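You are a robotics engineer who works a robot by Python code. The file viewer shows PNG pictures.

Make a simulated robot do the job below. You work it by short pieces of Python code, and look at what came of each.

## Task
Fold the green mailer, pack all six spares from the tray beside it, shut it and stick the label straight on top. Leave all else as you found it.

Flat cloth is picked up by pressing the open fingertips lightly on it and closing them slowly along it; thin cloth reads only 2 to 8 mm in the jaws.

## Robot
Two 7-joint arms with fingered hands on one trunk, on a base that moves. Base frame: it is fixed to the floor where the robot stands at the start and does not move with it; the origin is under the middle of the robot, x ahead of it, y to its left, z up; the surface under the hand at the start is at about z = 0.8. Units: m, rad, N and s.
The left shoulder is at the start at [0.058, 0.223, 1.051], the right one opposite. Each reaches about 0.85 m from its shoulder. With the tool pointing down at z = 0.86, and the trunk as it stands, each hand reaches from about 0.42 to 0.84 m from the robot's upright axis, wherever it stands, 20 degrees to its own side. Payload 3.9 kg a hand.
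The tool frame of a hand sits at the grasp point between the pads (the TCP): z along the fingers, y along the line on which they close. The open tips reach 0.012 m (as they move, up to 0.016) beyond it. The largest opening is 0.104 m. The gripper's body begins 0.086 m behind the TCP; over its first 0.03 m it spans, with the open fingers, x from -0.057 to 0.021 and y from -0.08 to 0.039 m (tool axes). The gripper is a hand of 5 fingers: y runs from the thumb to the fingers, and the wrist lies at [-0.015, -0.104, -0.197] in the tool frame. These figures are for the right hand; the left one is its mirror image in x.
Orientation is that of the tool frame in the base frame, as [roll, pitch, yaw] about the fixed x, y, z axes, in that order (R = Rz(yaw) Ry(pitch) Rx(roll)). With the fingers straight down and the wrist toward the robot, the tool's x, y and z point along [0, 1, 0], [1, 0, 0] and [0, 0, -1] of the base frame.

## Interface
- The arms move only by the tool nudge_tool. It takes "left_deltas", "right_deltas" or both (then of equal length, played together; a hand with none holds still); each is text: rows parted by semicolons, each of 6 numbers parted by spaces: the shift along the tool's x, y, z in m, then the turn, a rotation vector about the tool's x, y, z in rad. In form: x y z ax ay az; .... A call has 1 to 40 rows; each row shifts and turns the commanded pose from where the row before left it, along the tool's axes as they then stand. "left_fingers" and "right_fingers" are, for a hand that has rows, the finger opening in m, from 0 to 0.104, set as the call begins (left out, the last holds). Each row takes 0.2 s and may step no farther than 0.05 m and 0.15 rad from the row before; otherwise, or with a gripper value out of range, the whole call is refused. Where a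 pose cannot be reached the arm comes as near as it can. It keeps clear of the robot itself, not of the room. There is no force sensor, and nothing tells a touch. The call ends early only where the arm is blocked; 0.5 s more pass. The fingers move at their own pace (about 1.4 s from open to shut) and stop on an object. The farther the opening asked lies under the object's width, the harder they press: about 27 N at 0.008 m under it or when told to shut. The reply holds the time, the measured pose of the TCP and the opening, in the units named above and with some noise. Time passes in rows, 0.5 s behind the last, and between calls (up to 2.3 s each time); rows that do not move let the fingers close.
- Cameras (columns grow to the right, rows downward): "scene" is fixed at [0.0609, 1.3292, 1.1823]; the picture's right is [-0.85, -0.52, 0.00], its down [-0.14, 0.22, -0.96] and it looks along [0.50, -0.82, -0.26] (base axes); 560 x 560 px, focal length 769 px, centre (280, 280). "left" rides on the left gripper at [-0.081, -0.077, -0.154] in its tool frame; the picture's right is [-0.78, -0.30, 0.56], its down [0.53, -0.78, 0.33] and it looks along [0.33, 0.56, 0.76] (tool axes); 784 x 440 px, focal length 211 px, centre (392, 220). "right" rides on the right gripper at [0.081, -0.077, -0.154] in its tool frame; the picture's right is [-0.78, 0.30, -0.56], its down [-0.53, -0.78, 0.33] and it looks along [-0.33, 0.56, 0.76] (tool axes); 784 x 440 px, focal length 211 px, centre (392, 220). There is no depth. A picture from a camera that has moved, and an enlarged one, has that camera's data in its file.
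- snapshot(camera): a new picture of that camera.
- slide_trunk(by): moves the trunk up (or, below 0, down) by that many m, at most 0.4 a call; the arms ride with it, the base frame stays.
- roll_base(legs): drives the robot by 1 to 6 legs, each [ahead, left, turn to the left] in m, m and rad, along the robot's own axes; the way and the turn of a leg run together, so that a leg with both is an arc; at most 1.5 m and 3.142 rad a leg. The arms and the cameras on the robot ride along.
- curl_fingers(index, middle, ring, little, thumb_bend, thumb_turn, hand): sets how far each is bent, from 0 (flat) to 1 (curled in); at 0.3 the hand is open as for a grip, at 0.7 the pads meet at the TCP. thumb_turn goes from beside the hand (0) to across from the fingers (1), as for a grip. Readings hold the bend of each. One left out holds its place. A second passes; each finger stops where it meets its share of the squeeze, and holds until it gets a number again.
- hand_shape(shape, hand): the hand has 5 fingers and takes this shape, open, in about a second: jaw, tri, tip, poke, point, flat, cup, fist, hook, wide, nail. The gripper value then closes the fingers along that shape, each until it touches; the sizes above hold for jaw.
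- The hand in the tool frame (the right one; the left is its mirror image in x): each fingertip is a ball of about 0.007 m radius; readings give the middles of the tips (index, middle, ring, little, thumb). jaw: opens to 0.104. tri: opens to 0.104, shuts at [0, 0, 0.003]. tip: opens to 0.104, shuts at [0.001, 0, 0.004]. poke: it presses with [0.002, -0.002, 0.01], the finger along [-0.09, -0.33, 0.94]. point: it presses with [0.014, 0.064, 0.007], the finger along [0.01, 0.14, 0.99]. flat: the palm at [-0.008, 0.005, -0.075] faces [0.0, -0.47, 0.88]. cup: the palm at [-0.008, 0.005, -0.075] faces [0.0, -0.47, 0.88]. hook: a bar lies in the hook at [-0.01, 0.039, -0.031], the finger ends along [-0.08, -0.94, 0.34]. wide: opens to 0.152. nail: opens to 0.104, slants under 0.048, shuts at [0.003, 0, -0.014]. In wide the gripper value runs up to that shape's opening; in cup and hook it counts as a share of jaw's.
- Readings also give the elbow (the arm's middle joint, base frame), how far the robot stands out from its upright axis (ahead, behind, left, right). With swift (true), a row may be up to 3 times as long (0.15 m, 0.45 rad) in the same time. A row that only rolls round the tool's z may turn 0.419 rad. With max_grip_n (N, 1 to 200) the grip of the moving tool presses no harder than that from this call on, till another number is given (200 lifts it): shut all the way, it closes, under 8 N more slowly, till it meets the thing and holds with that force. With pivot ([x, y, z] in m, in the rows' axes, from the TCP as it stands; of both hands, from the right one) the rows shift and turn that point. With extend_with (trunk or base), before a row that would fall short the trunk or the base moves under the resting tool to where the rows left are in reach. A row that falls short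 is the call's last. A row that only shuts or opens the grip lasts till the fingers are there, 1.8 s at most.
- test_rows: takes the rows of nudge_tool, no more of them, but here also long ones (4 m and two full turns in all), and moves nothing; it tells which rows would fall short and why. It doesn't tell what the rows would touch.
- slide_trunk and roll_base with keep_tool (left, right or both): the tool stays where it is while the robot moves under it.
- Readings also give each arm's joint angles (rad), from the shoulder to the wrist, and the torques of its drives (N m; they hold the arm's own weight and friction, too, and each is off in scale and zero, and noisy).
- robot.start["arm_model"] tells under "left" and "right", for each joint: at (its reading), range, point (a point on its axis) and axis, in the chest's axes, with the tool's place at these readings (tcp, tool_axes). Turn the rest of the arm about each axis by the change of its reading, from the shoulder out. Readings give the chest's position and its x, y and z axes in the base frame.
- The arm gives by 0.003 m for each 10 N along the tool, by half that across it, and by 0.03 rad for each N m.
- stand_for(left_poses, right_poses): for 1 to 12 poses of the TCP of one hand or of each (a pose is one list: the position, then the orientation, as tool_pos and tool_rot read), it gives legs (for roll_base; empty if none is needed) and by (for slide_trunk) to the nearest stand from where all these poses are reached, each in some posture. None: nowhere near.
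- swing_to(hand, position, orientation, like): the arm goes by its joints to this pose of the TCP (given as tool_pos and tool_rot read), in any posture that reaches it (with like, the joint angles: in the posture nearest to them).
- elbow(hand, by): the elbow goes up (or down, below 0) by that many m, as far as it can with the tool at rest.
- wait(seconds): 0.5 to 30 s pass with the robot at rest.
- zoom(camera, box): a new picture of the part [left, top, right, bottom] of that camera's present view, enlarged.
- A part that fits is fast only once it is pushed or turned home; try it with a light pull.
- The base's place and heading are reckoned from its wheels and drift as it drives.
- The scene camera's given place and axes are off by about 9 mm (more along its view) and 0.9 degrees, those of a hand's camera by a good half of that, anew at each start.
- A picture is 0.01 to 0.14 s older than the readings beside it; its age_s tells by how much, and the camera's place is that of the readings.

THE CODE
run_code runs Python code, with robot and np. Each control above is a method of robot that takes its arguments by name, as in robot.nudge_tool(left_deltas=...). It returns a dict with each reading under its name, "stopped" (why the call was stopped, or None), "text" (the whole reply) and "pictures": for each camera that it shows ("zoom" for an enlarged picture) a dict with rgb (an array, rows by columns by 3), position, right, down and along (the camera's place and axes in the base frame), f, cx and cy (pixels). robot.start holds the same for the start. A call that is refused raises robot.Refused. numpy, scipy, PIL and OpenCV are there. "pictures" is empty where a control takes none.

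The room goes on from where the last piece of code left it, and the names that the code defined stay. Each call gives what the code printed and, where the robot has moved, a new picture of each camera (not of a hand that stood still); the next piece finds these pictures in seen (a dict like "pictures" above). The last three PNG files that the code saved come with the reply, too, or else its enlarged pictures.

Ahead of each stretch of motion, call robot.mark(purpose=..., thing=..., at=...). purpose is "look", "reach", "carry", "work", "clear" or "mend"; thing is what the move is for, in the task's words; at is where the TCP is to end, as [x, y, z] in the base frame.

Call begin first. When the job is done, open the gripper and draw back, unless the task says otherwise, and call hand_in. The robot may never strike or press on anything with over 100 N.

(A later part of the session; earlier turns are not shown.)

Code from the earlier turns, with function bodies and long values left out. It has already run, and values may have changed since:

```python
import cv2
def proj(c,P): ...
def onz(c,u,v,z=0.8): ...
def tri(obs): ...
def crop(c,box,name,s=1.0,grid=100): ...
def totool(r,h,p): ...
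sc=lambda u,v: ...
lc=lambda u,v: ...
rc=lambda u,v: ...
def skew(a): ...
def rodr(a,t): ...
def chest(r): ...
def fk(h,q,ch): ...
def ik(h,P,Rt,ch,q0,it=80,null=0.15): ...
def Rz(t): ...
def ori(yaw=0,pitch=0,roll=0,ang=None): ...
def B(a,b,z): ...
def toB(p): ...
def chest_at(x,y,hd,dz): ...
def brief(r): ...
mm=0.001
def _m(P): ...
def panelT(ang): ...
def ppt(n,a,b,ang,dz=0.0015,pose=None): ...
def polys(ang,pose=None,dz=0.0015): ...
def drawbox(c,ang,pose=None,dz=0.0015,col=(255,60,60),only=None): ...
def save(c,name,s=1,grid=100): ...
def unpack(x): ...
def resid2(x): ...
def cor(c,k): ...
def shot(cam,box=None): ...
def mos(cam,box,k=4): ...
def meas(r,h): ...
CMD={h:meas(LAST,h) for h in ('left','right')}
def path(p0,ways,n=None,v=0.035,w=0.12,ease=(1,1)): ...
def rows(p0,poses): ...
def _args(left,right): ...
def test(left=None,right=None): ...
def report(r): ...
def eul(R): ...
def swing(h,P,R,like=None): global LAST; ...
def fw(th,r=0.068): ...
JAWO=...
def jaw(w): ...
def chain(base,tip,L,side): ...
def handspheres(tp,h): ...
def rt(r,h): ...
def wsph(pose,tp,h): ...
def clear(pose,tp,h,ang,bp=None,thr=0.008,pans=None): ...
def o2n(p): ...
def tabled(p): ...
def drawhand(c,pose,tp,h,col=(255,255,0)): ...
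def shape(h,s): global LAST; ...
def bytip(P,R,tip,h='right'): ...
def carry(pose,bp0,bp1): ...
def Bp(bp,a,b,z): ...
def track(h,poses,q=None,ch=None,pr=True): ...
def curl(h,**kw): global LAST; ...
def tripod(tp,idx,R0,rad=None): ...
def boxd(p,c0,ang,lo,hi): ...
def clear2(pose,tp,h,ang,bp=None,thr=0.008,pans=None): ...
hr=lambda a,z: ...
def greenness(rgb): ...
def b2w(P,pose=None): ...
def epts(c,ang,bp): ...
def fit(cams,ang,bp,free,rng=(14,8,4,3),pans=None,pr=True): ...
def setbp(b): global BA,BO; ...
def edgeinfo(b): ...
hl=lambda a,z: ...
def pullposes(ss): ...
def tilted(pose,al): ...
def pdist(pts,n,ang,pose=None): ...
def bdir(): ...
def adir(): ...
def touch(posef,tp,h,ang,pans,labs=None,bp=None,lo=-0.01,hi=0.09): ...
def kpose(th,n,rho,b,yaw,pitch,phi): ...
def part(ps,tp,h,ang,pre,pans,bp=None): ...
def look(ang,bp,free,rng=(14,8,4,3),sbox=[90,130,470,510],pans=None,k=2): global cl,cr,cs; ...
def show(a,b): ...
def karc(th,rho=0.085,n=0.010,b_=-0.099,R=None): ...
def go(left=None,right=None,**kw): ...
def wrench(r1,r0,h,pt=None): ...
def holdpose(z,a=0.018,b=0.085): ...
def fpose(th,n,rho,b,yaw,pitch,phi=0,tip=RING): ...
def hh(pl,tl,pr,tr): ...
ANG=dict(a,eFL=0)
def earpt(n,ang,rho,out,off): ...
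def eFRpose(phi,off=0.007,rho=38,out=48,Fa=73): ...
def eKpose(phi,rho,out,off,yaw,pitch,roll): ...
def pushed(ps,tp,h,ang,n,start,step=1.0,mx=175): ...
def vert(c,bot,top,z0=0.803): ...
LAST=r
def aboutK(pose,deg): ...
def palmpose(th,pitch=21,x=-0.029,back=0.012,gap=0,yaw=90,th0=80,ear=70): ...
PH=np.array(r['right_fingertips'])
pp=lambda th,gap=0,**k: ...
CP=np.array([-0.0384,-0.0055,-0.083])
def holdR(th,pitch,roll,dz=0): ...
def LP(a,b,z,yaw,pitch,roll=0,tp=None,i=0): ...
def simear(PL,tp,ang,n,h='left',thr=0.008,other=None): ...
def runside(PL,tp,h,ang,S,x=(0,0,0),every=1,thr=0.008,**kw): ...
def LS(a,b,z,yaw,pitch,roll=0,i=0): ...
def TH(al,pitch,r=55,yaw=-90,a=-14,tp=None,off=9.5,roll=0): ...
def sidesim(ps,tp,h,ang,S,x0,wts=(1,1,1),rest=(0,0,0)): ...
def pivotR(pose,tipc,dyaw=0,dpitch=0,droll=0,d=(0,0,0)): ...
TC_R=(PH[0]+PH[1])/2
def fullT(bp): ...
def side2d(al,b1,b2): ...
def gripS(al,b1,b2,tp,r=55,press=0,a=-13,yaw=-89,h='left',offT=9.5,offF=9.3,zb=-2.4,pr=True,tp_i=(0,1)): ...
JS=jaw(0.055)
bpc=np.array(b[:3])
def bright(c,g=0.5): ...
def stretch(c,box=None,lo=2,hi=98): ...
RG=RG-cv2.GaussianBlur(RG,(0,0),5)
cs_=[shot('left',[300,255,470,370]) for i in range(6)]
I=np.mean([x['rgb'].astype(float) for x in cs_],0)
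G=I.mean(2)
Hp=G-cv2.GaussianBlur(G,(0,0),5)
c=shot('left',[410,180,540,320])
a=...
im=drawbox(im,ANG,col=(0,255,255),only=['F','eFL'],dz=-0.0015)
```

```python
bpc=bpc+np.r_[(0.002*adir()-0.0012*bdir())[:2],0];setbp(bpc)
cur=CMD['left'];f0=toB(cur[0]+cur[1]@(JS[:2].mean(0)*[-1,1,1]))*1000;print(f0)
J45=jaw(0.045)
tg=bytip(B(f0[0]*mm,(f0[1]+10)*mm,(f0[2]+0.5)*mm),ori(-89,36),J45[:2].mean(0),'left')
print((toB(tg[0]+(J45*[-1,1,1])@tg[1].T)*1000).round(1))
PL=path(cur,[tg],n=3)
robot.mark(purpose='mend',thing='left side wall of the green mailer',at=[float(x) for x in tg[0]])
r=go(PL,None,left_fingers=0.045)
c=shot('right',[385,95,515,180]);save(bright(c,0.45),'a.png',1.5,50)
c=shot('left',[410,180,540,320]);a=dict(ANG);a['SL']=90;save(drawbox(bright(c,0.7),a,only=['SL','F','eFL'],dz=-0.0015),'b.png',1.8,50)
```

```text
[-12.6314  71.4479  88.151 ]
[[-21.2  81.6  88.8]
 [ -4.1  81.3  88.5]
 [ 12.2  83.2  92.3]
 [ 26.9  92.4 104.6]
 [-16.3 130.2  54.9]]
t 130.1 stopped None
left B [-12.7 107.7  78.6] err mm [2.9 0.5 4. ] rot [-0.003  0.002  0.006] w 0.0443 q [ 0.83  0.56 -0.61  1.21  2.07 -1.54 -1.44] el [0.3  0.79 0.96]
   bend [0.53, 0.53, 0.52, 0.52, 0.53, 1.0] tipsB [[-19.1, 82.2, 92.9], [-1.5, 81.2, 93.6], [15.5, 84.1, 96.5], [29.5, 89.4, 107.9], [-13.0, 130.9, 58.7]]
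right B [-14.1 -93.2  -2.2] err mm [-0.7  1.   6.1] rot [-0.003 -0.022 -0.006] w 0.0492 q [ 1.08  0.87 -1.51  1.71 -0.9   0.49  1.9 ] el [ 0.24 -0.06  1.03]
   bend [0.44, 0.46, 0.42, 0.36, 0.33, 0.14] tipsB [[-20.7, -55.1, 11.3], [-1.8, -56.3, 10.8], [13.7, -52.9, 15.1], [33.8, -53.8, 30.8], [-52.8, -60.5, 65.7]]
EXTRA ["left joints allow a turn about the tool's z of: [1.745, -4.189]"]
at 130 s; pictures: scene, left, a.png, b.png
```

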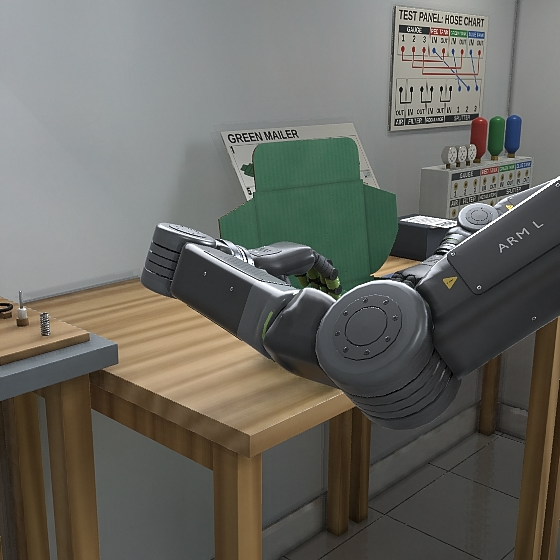

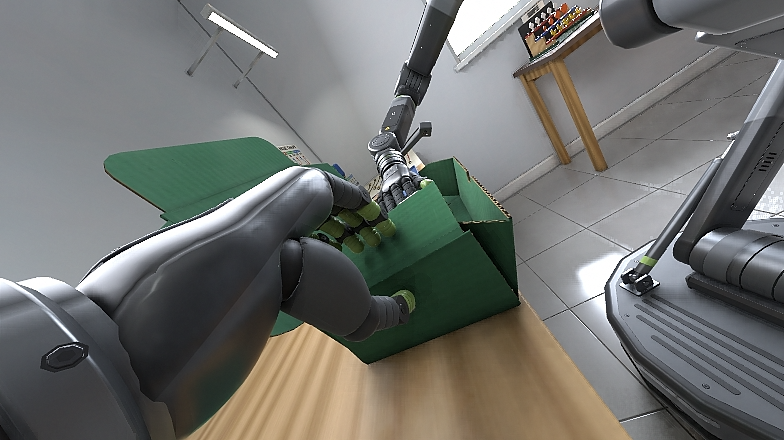

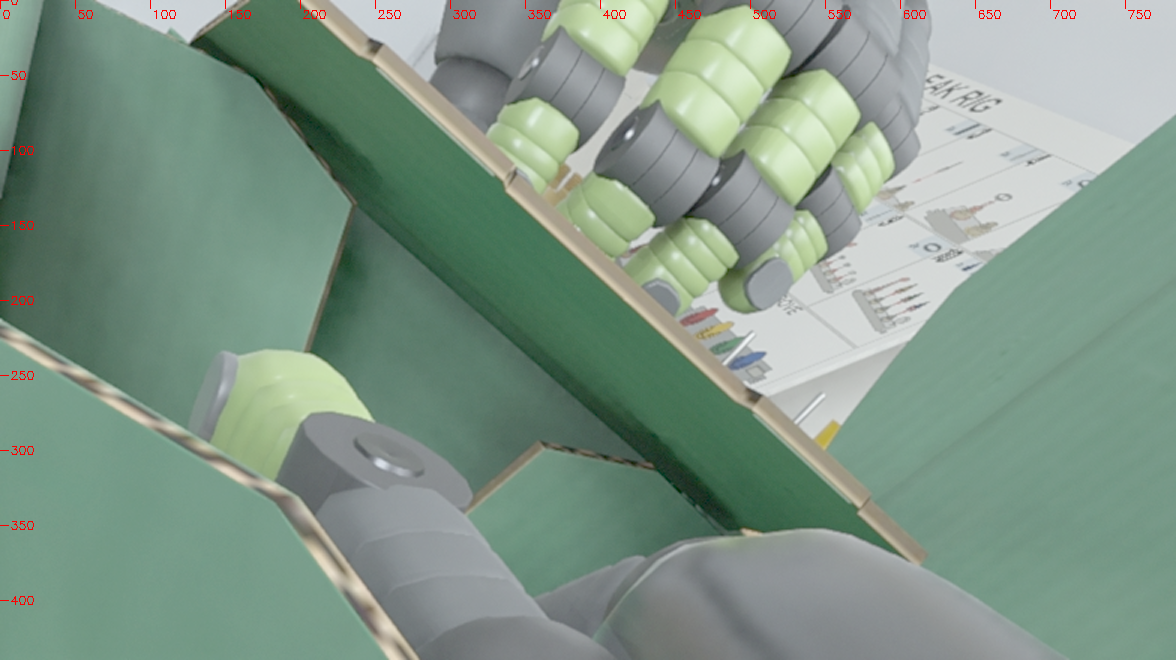

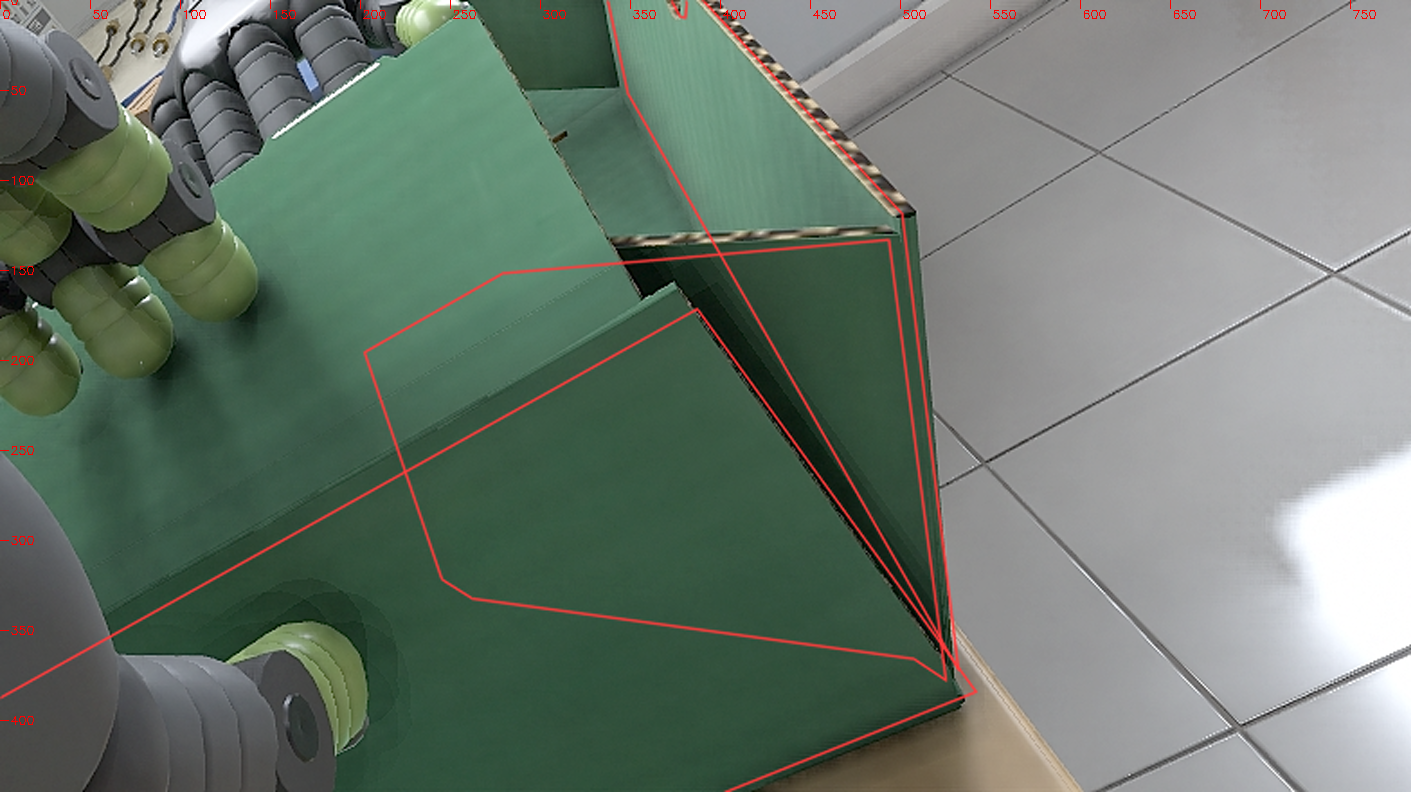

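```python
cA=shot('left',[440,205,505,250]);save(bright(cA,0.6),'a.png',1.5,50)
cB=shot('right',[380,75,445,120]);save(bright(cB,0.5),'b.png',1.5,50)
cC=shot('left',[380,160,520,250]);save(bright(cC,0.7),'c.png',1.5,50)
```

```text
at 130 s; pictures: a.png, b.png, c.png
```

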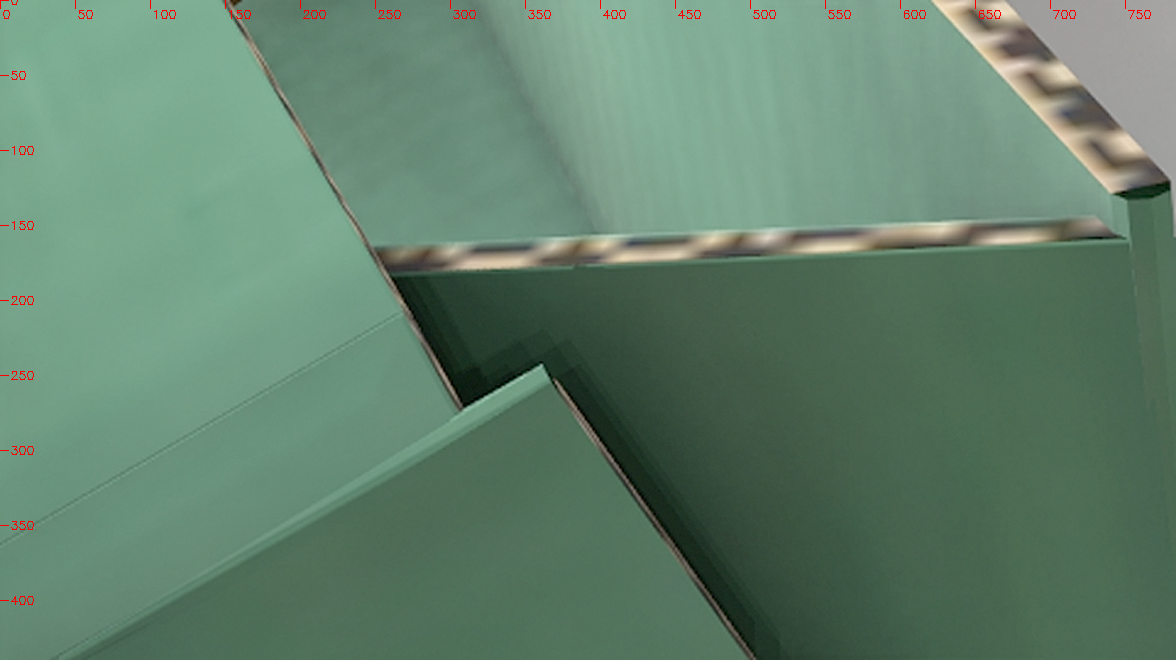

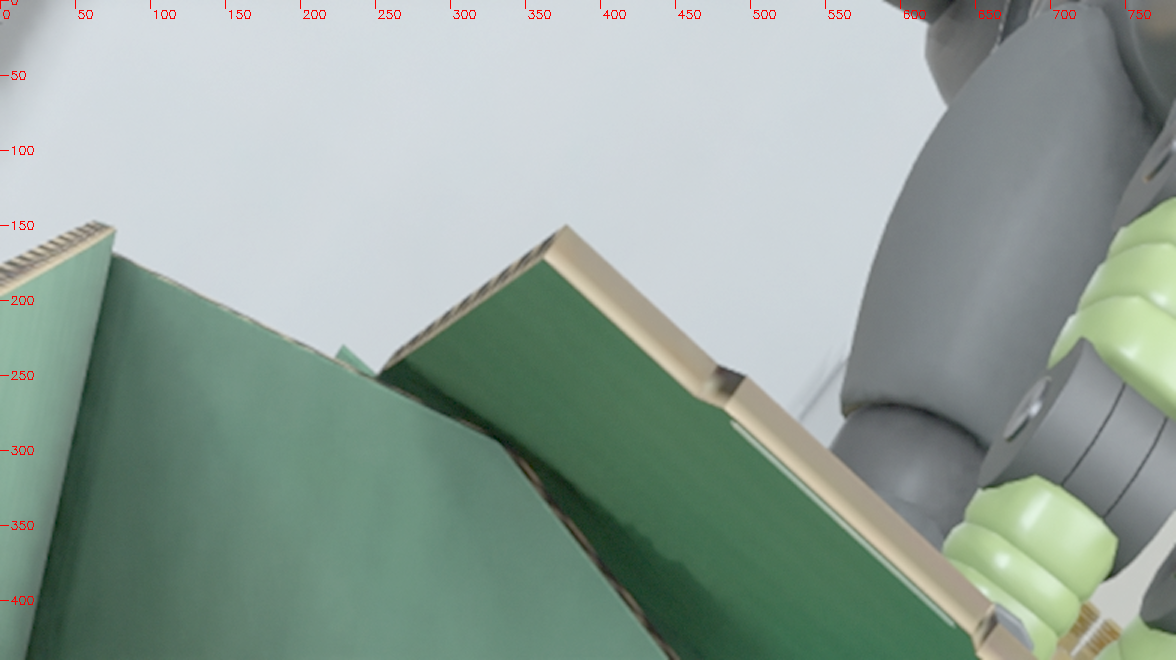

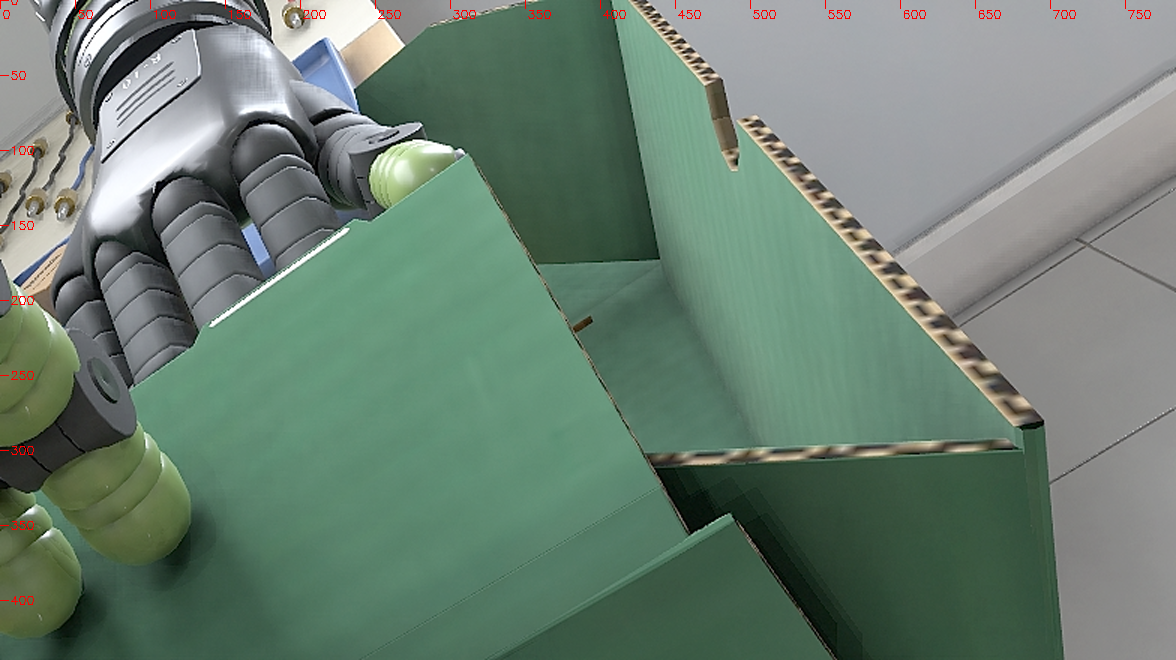

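```python
p,e=tri([(cC,467/1.5,153/1.5),(cB,566/1.5,226/1.5)]);print('inner tip corner top',(toB(p)*1000).round(1),e)
p,e=tri([(cA,543/1.5,365/1.5),(cB,343/1.5,346/1.5)]);print('outer top corner',(toB(p)*1000).round(1),e)
p,e=tri([(cA,1113/1.5,193/1.5),(cB,116/1.5,231/1.5)]);print('F top inner corner',(toB(p)*1000).round(1),e)
p,e=tri([(cA,372/1.5,247/1.5),(cB,378/1.5,375/1.5)]);print('ear edge crossing',(toB(p)*1000).round(1),e)
for F in (68,71):
  for e in (100,110,120):
    a=dict(ANG);a['F']=F;a['eFL']=e;print(F,e,(proj(cB,ppt('eFL',-142.3,162,a))*1.5).round(0),(proj(cB,ppt('F',-147.3,115.5,a))*1.5).round(0),(toB(ppt('eFL',-142.3,162,a))*1000).round(1))
```

```text
inner tip corner top [-70.7  39.6  95.1] [0.0005361602598471451, 0.0005361602598472203]
outer top corner [-77.7 113.6  73.1] [0.00036887534842577305, 0.00036887534842580346]
F top inner corner [-101.3  114.9   67.3] [7.024826779358407e-05, 7.024826779370386e-05]
ear edge crossing [-73.4  98.3  74.5] [0.000960372036503098, 0.0009603720365031557]
68 100 [540. 431.] [117. 227.] [-58.8 105.9  79.5]
68 110 [518. 432.] [117. 227.] [-61.   98.2  78.6]
68 120 [482. 428.] [117. 227.] [-64.4  91.   77.2]
71 100 [566. 469.] [154. 241.] [-54.7 105.9  78.4]
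71 110 [545. 470.] [154. 241.] [-57.   98.2  77.7]
71 120 [510. 465.] [154. 241.] [-60.4  91.   76.5]
at 130 s; pictures: none, as the robot has not moved
```

```python
ANG.update(F=68,eFL=115,SL=94,RL=68,IL=2,eKL=113,K=80)
cur=CMD['left'];f0=toB(cur[0]+cur[1]@(J45[:2].mean(0)*[-1,1,1]))*1000
J40=jaw(0.040)
tg=bytip(B(f0[0]*mm,(f0[1]+4.5)*mm,(f0[2]-0.3)*mm),ori(-89,39),J40[:2].mean(0),'left')
print((toB(tg[0]+(J40*[-1,1,1])@tg[1].T)*1000).round(1))
c0=CMD['right'];n2=pivotR(c0,TC_R,-4,4.3,0)
print((toB(n2[0]+n2[1]@CP)-toB(c0[0]+c0[1]@CP))*1000,clear2(n2,PH,'right',ANG,thr=0.005))
PRa=path(c0,[n2],n=4);PL=path(cur,[tg],n=4)
robot.mark(purpose='work',thing='back wall of the green mailer',at=[float(x) for x in n2[0]])
r=go(PL,PRa,left_fingers=0.040)
a=dict(ANG);a.update(K=87,SL=90,RL=72,IL=2,eKL=92,eFL=108,eKR=52)
a,b=look(a,bpc,['K','L','F','RL','x','y','th'],rng=(6,4,3))
c=shot('right',[370,70,500,160]);save(drawbox(bright(c,0.5),a,b,only=['eKL']),'a.png',1.5,50)
```

```text
[[-21.2  86.1  88.4]
 [ -4.1  85.8  88.3]
 [ 12.2  87.9  91.9]
 [ 26.9  97.3 103.6]
 [-16.2 129.   55.1]]
[-6.0912 -6.9222 -6.026 ] ['base:middle3+ -5.8', 'eKR:palm+ -11.2', 'eFR:thumb1+ -5.5', 'table:middle3 -3.1']
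t 131.7 stopped None
left B [-13.  110.5  78.6] err mm [2.6 1.4 4.1] rot [-0.005  0.003 -0.002] w 0.034 q [ 0.82  0.55 -0.59  1.18  2.1  -1.56 -1.47] el [0.3  0.78 0.95]
   bend [0.6, 0.58, 0.61, 0.61, 0.56, 1.0] tipsB [[-18.8, 91.9, 89.8], [-1.6, 89.9, 91.4], [14.8, 96.0, 90.8], [29.8, 102.1, 101.5], [-13.7, 126.4, 62.6]]
right B [-15.8 -93.   -5.2] err mm [ 0.5 -0.1  6. ] rot [ 0.009 -0.018 -0.012] w 0.0489 q [ 0.99  0.9  -1.45  1.74 -0.84  0.42  1.83] el [ 0.22 -0.07  1.02]
   bend [0.44, 0.42, 0.42, 0.36, 0.33, 0.14] tipsB [[-19.9, -55.5, 10.7], [-7.3, -52.7, 10.9], [13.8, -55.6, 14.8], [35.2, -59.0, 29.7], [-52.3, -62.2, 64.7]]
EXTRA ["left joints allow a turn about the tool's z of: [1.571, -4.189]", "right joints allow a turn about the tool's z of: [3.142, -4.712]"]
fit {'K': 87.7, 'L': -0.8, 'F': 68.0, 'RL': 71.7, 'x': 0.5094, 'y': 0.403, 'th': -0.2857} n 726 inl 429 med 0.78
centre depth 74.9 lateral -292.2 turn vs table -4.5
at 133 s; pictures: scene, right, left, b.png, c.png, a.png
```

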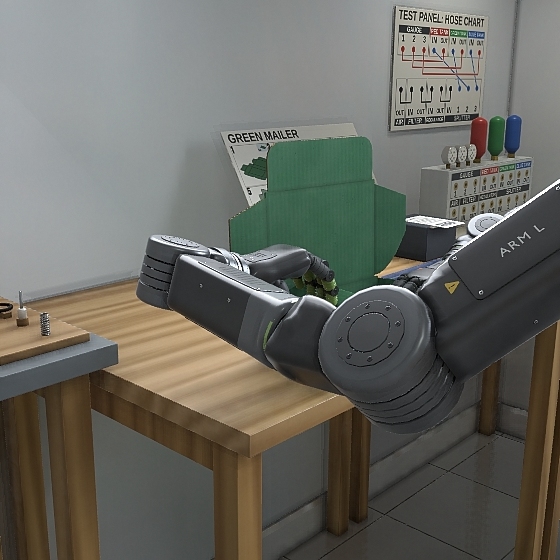

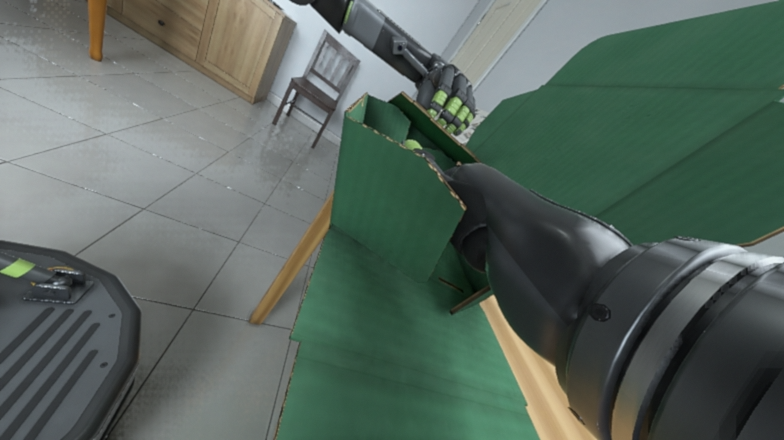

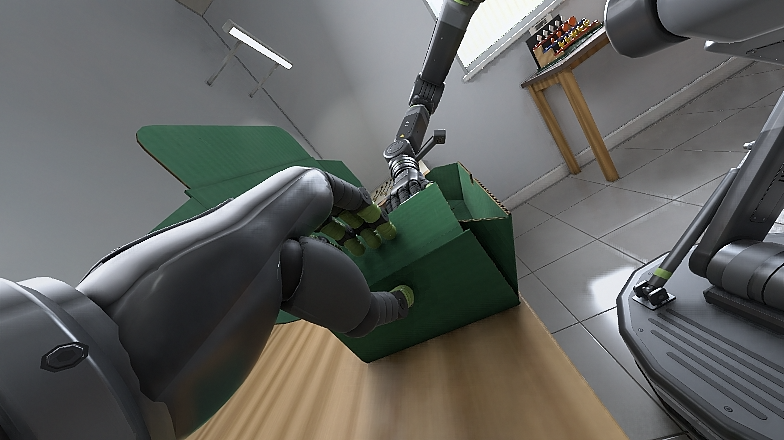

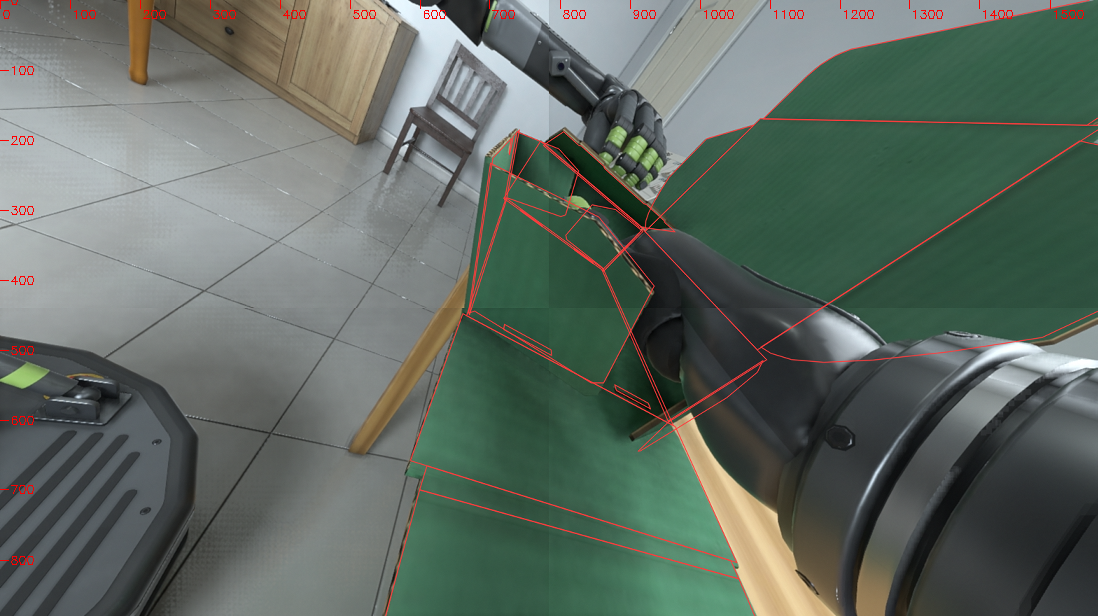

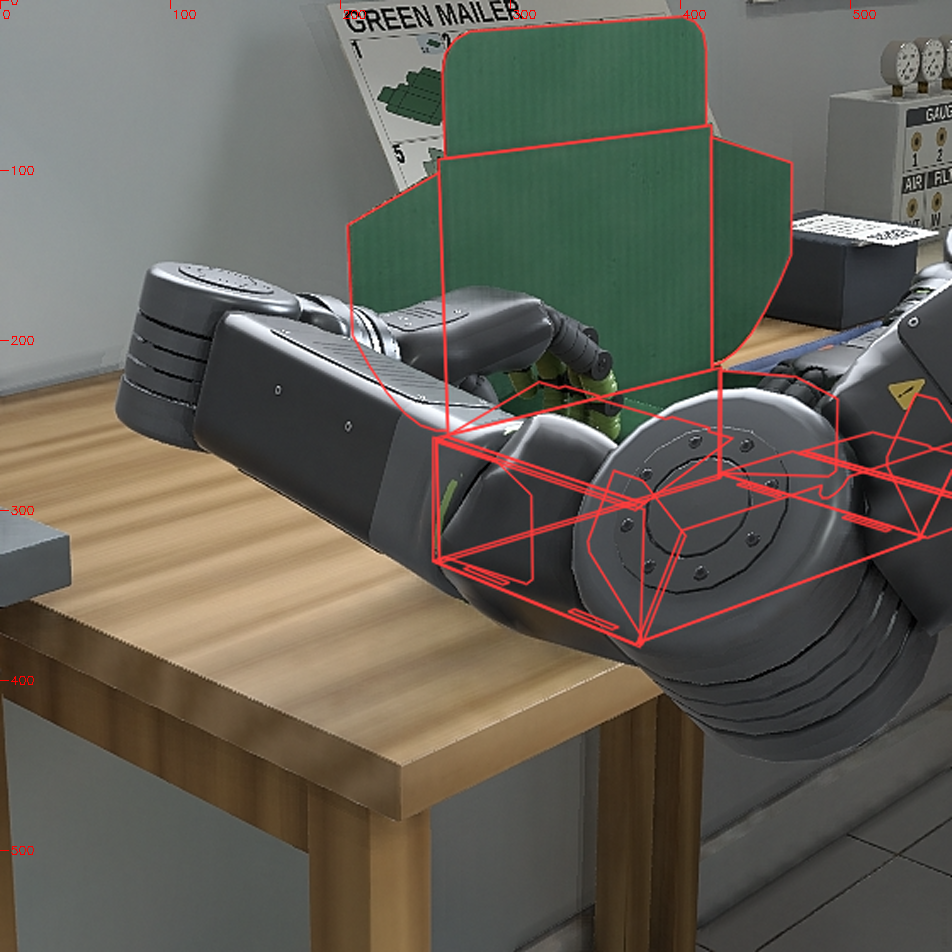

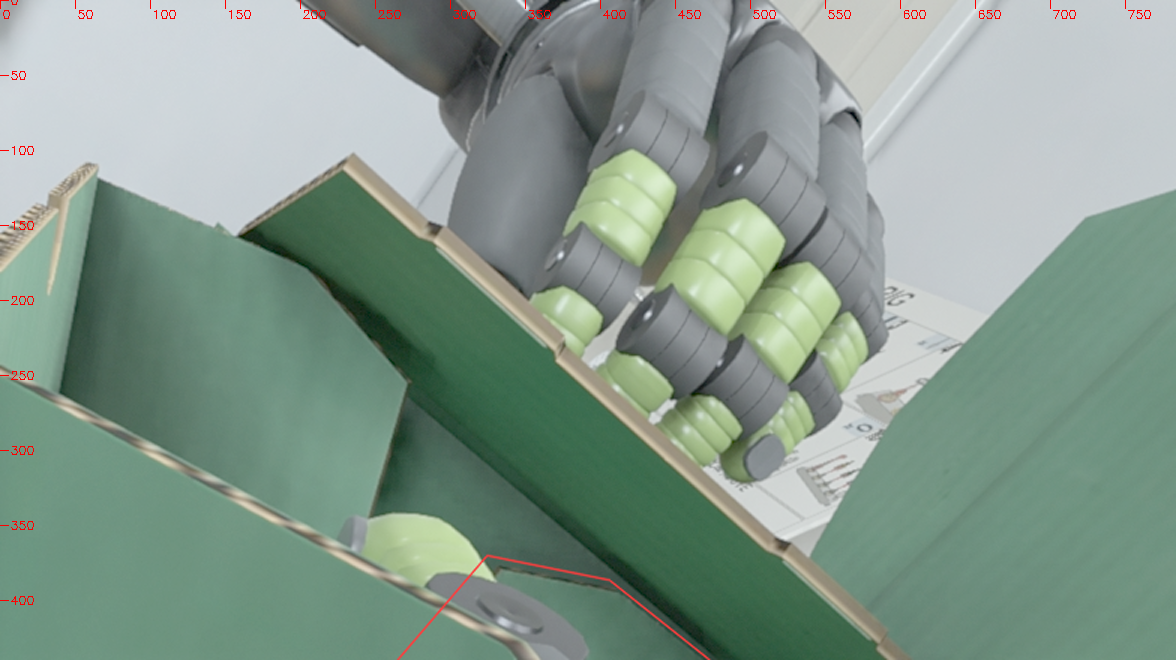

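```python
bpc=np.array(b[:3]);setbp(bpc);ANG.update(a)
s=robot.snapshot(camera='left');print([k for k in s])
if 'left_fingertips' in s: LAST=s;report(s)
cA=shot('left',[440,205,505,250]);save(bright(cA,0.6),'a.png',1.5,50)
cB=shot('right',[365,80,430,125]);save(bright(cB,0.5),'b.png',1.5,50)
cD=shot('right',[400,120,490,180]);im=bright(cD,0.5)
for e,col in ((90,(255,0,0)),(100,(255,255,0))):
    a=dict(ANG);a['eKL']=e;im=drawbox(im,a,col=col,only=['eKL'])
save(im,'c.png',1.5,50)
```

```text
['stopped', 'text', 'taken', 'pictures']
at 133 s; pictures: a.png, b.png, c.png
```

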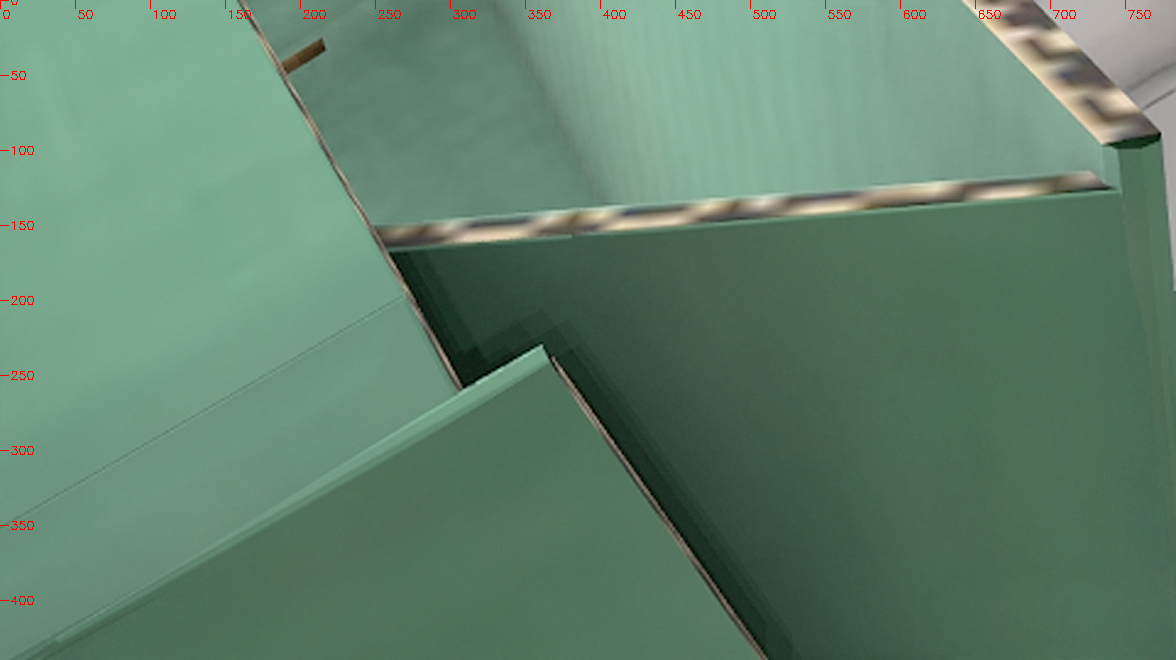

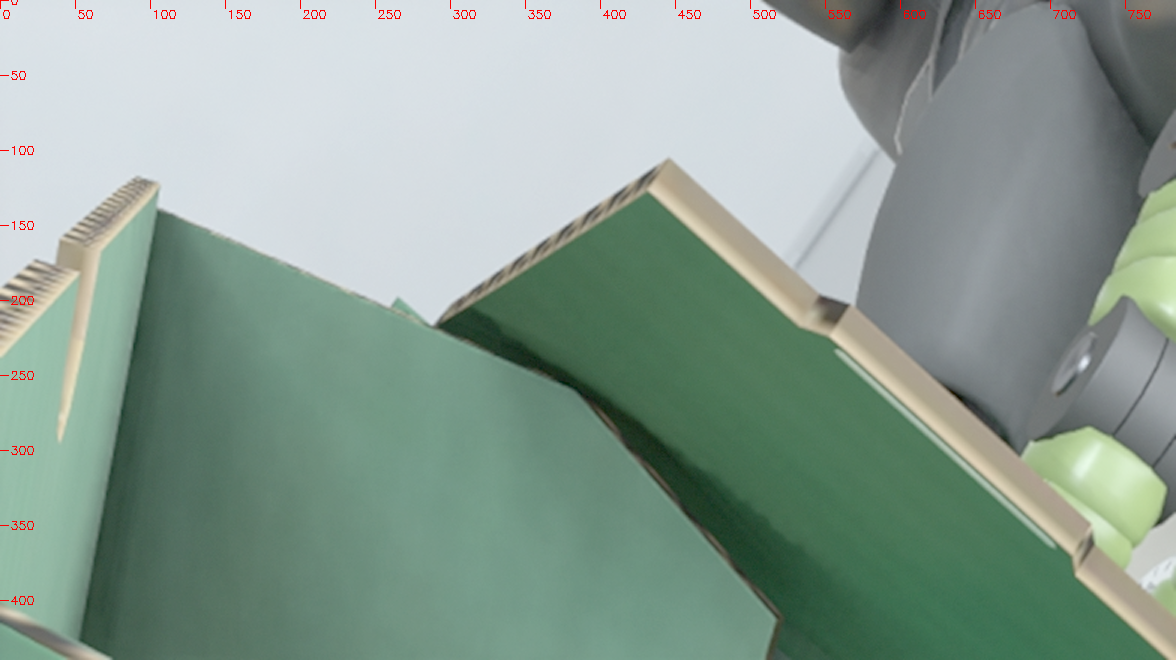

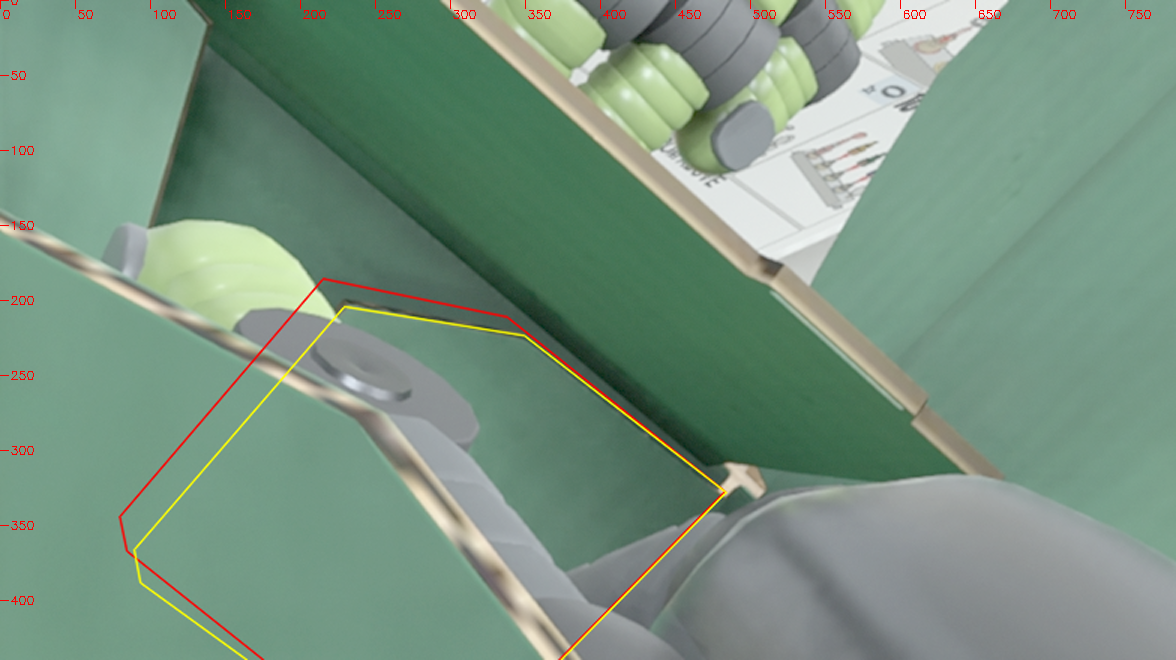

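```python
ANG.update(eKL=99,eFL=113,SL=91.5,eKR=52,F=68,K=87.5)
J9=jaw(0.094)
def RP(a,b,z,yaw,pitch,roll=0,tp=None,i=0):
    t=tp[i] if np.isscalar(i) else tp[list(i)].mean(0)
    return bytip(B(a*mm,b*mm,z*mm),ori(yaw,pitch,roll),t,'right')
LH=(meas(LAST,'left'),jaw(0.034))
for yaw in (0,15,30):
  for pitch in (-20,):
    fin=RP(-20,-35,10,yaw,pitch,0,J9,(0,1));up=RP(-24,-35,72,yaw,pitch,0,J9,(0,1))
    mid=RP(-15,-50,55,70,8,0,PH,(0,1))
    P=path(CMD['right'],[mid,up])
    print(yaw,pitch,(toB(fin[0]+J9@fin[1].T)*1000).round(0).tolist(),clear2(fin,J9,'right',ANG,thr=0.012),hh(*LH,fin,J9),hh(*LH,up,PH))
    q=track('right',P);track('right',[fin]*2,q)
```

```text
0 -20 [[-20.0, -26.0, 11.0], [-20.0, -44.0, 9.0], [-18.0, -60.0, 13.0], [-13.0, -75.0, 31.0], [-121.0, -32.0, 49.0]] ['base:middle3+ -1.1', 'F:thumb2- -0.1', 'table:middle3 1.6'] index1-camera 83 middle2-thumb3 60
right ik err 0.0079 margin 0.01 q [ 1.68  0.3  -1.73  1.91  1.28 -1.5   1.86] elbow [0.37 0.09 1.16] wrist [0.4  0.39 1.11]
right ik err 0.0000 margin 0.56 q [ 1.55  0.29 -1.79  1.86  1.14 -1.45  1.86] elbow [0.37 0.09 1.12] wrist [0.4  0.39 1.05]
15 -20 [[-22.0, -27.0, 11.0], [-18.0, -43.0, 9.0], [-11.0, -59.0, 13.0], [-3.0, -72.0, 31.0], [-118.0, -58.0, 49.0]] ['base:middle3+ -1.1', 'F:thumb2- -2.3', 'table:middle3 1.6'] middle2-palm 89 middle2-thumb3 57
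right ik err 0.0093 margin 0.01 q [ 1.71  0.36 -1.76  1.96  1.28 -1.39  1.6 ] elbow [0.36 0.07 1.17] wrist [0.4  0.37 1.11]
right ik err 0.0000 margin 0.61 q [ 1.55  0.36 -1.79  1.9   1.11 -1.36  1.59] elbow [0.36 0.07 1.12] wrist [0.4  0.36 1.05]
30 -20 [[-24.0, -28.0, 11.0], [-16.0, -42.0, 9.0], [-5.0, -56.0, 13.0], [6.0, -66.0, 31.0], [-109.0, -83.0, 49.0]] ['base:middle3+ -1.1', 'F:thumb3- -8.8', 'table:middle3 1.6'] middle2-palm 90 index2-thumb3 59
right ik err 0.0109 margin 0.01 q [ 1.79  0.41 -1.86  1.97  1.33 -1.22  1.33] elbow [0.35 0.06 1.19] wrist [0.4  0.35 1.11]
right ik err 0.0000 margin 0.59 q [ 1.59  0.41 -1.83  1.92  1.14 -1.24  1.32] elbow [0.36 0.06 1.13] wrist [0.41 0.34 1.05]
at 133 s; pictures: none, as the robot has not moved
```

```python
J104=JAWO.copy()
fin=RP(-14,-35,10,12,-19,0,J104,(0,1));up=RP(-20,-35,66,14,-17,0,J104,(0,1))
c0=CMD['right']
w0=pivotR(c0,TC_R,3,-9,0,(0,0,0.012))
mid=RP(-12,-48,48,66,6,0,PH,(0,1))
PR=path(c0,[w0,mid,up],v=0.03,w=0.125)
a=dict(ANG);a['K']=82
for ps in PR: print((toB(ps[0]+PH[[0,4]]@ps[1].T)*1000).round(0).tolist(),clear2(ps,PH,'right',a,thr=0.010),hh(*LH,ps,PH))
print((toB(fin[0]+J104@fin[1].T)*1000).round(0).tolist(),clear2(fin,J104,'right',ANG,thr=0.012))
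t=test(None,PR+path(up,[fin]))
```

```text
[[-18.0, -59.0, 9.0], [-49.0, -64.0, 64.0]] ['base:middle3+ -1.6', 'eKR:palm+ -0.4', 'eFR:thumb1+ 0.9', 'table:middle3 1.1'] middle3-middle1 135
[[-19.0, -59.0, 17.0], [-49.0, -60.0, 72.0]] ['base:middle3+ 5.5', 'table:middle3 8.2'] middle3-middle1 129
[[-17.0, -57.0, 26.0], [-47.0, -51.0, 81.0]] [] middle2-middle1 124
[[-17.0, -53.0, 35.0], [-47.0, -41.0, 89.0]] [] index3-thumb3 115
[[-19.0, -49.0, 42.0], [-47.0, -30.0, 96.0]] [] index3-thumb3 105
[[-20.0, -45.0, 48.0], [-46.0, -20.0, 100.0]] [] index3-thumb3 95
[[-21.0, -43.0, 53.0], [-42.0, -13.0, 105.0]] [] index2-thumb3 87
[[-22.0, -40.0, 58.0], [-37.0, -7.0, 109.0]] [] index2-thumb3 80
[[-23.0, -38.0, 62.0], [-33.0, -2.0, 113.0]] [] index2-thumb3 75
[[-25.0, -36.0, 65.0], [-29.0, 2.0, 115.0]] [] middle2-thumb3 70
[[-27.0, -35.0, 68.0], [-25.0, 6.0, 117.0]] [] middle2-thumb3 66
[[-31.0, -33.0, 70.0], [-21.0, 8.0, 117.0]] [] middle2-thumb3 63
[[-34.0, -32.0, 71.0], [-19.0, 10.0, 117.0]] [] middle2-thumb3 60
[[-37.0, -31.0, 71.0], [-17.0, 10.0, 115.0]] [] middle2-thumb3 59
[[-39.0, -30.0, 71.0], [-17.0, 10.0, 114.0]] [] middle2-thumb3 59
[[-16.0, -27.0, 11.0], [-12.0, -43.0, 9.0], [-7.0, -59.0, 13.0], [0.0, -73.0, 32.0], [-123.0, -55.0, 50.0]] ['base:middle3+ -1.2', 'F:thumb2- -0.6', 'table:middle3 1.5']
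every row is in reach
right fingertips at the last pose, as now bent (base frame): [[0.47, 0.384, 0.815], [0.469, 0.368, 0.814], [0.472, 0.35, 0.818], [0.481, 0.33, 0.83], [0.504, 0.416, 0.858]]
at 133 s; pictures: scene
```

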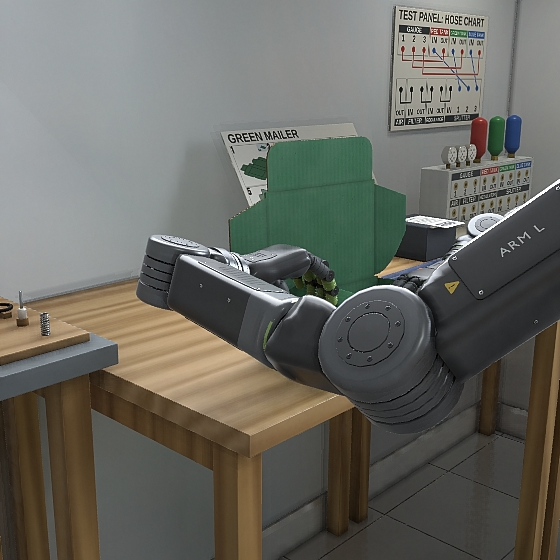

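```python
w0=pivotR(c0,TC_R,3,-9,0,(0,0,0.003))
robot.mark(purpose='clear',thing='back wall of the green mailer',at=[float(x) for x in w0[0]])
r=go(None,path(c0,[w0],n=4))
a=dict(ANG);a.update(K=83)
a,b=look(a,bpc,['K','L','F','RL','x','y','th'],rng=(8,5,3))
c=shot('right',[380,70,520,180]);save(drawbox(bright(c,0.5),a,b,only=['eKL']),'a.png',1.5,50)
```

```text
t 134.0 stopped None
left B [-11.4 105.5  77.6] err mm [ 3.3 -0.6  3.1] rot [-0.003  0.002 -0.001] w 0.0407 q [ 0.81  0.55 -0.59  1.18  2.1  -1.55 -1.47] el [0.3  0.78 0.95]
   bend [0.55, 0.52, 0.55, 0.55, 0.54, 1.0] tipsB [[-16.5, 82.7, 91.3], [0.5, 79.2, 92.9], [16.9, 84.8, 94.8], [31.7, 92.0, 105.2], [-11.6, 125.1, 57.6]]
right B [ -9.3 -96.7   3.4] err mm [3.4 1.3 5.5] rot [-0.016 -0.008  0.004] w 0.0483 q [ 1.21  0.87 -1.64  1.74 -0.98  0.45  2.07] el [ 0.25 -0.06  1.05]
   bend [0.44, 0.45, 0.42, 0.36, 0.33, 0.14] tipsB [[-15.1, -57.0, 14.9], [-0.1, -58.5, 10.3], [18.6, -55.7, 17.6], [39.8, -56.0, 32.3], [-46.3, -58.9, 69.5]]
EXTRA ["right joints allow a turn about the tool's z of: [0.175, -6.283]"]
fit {'K': 78.9, 'L': 0.9, 'F': 68.3, 'RL': 71.3, 'x': 0.5087, 'y': 0.3997, 'th': -0.2816} n 817 inl 423 med 0.96
centre depth 74.9 lateral -295.6 turn vs table -4.3
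at 134 s; pictures: scene, right, b.png, c.png, a.png
```

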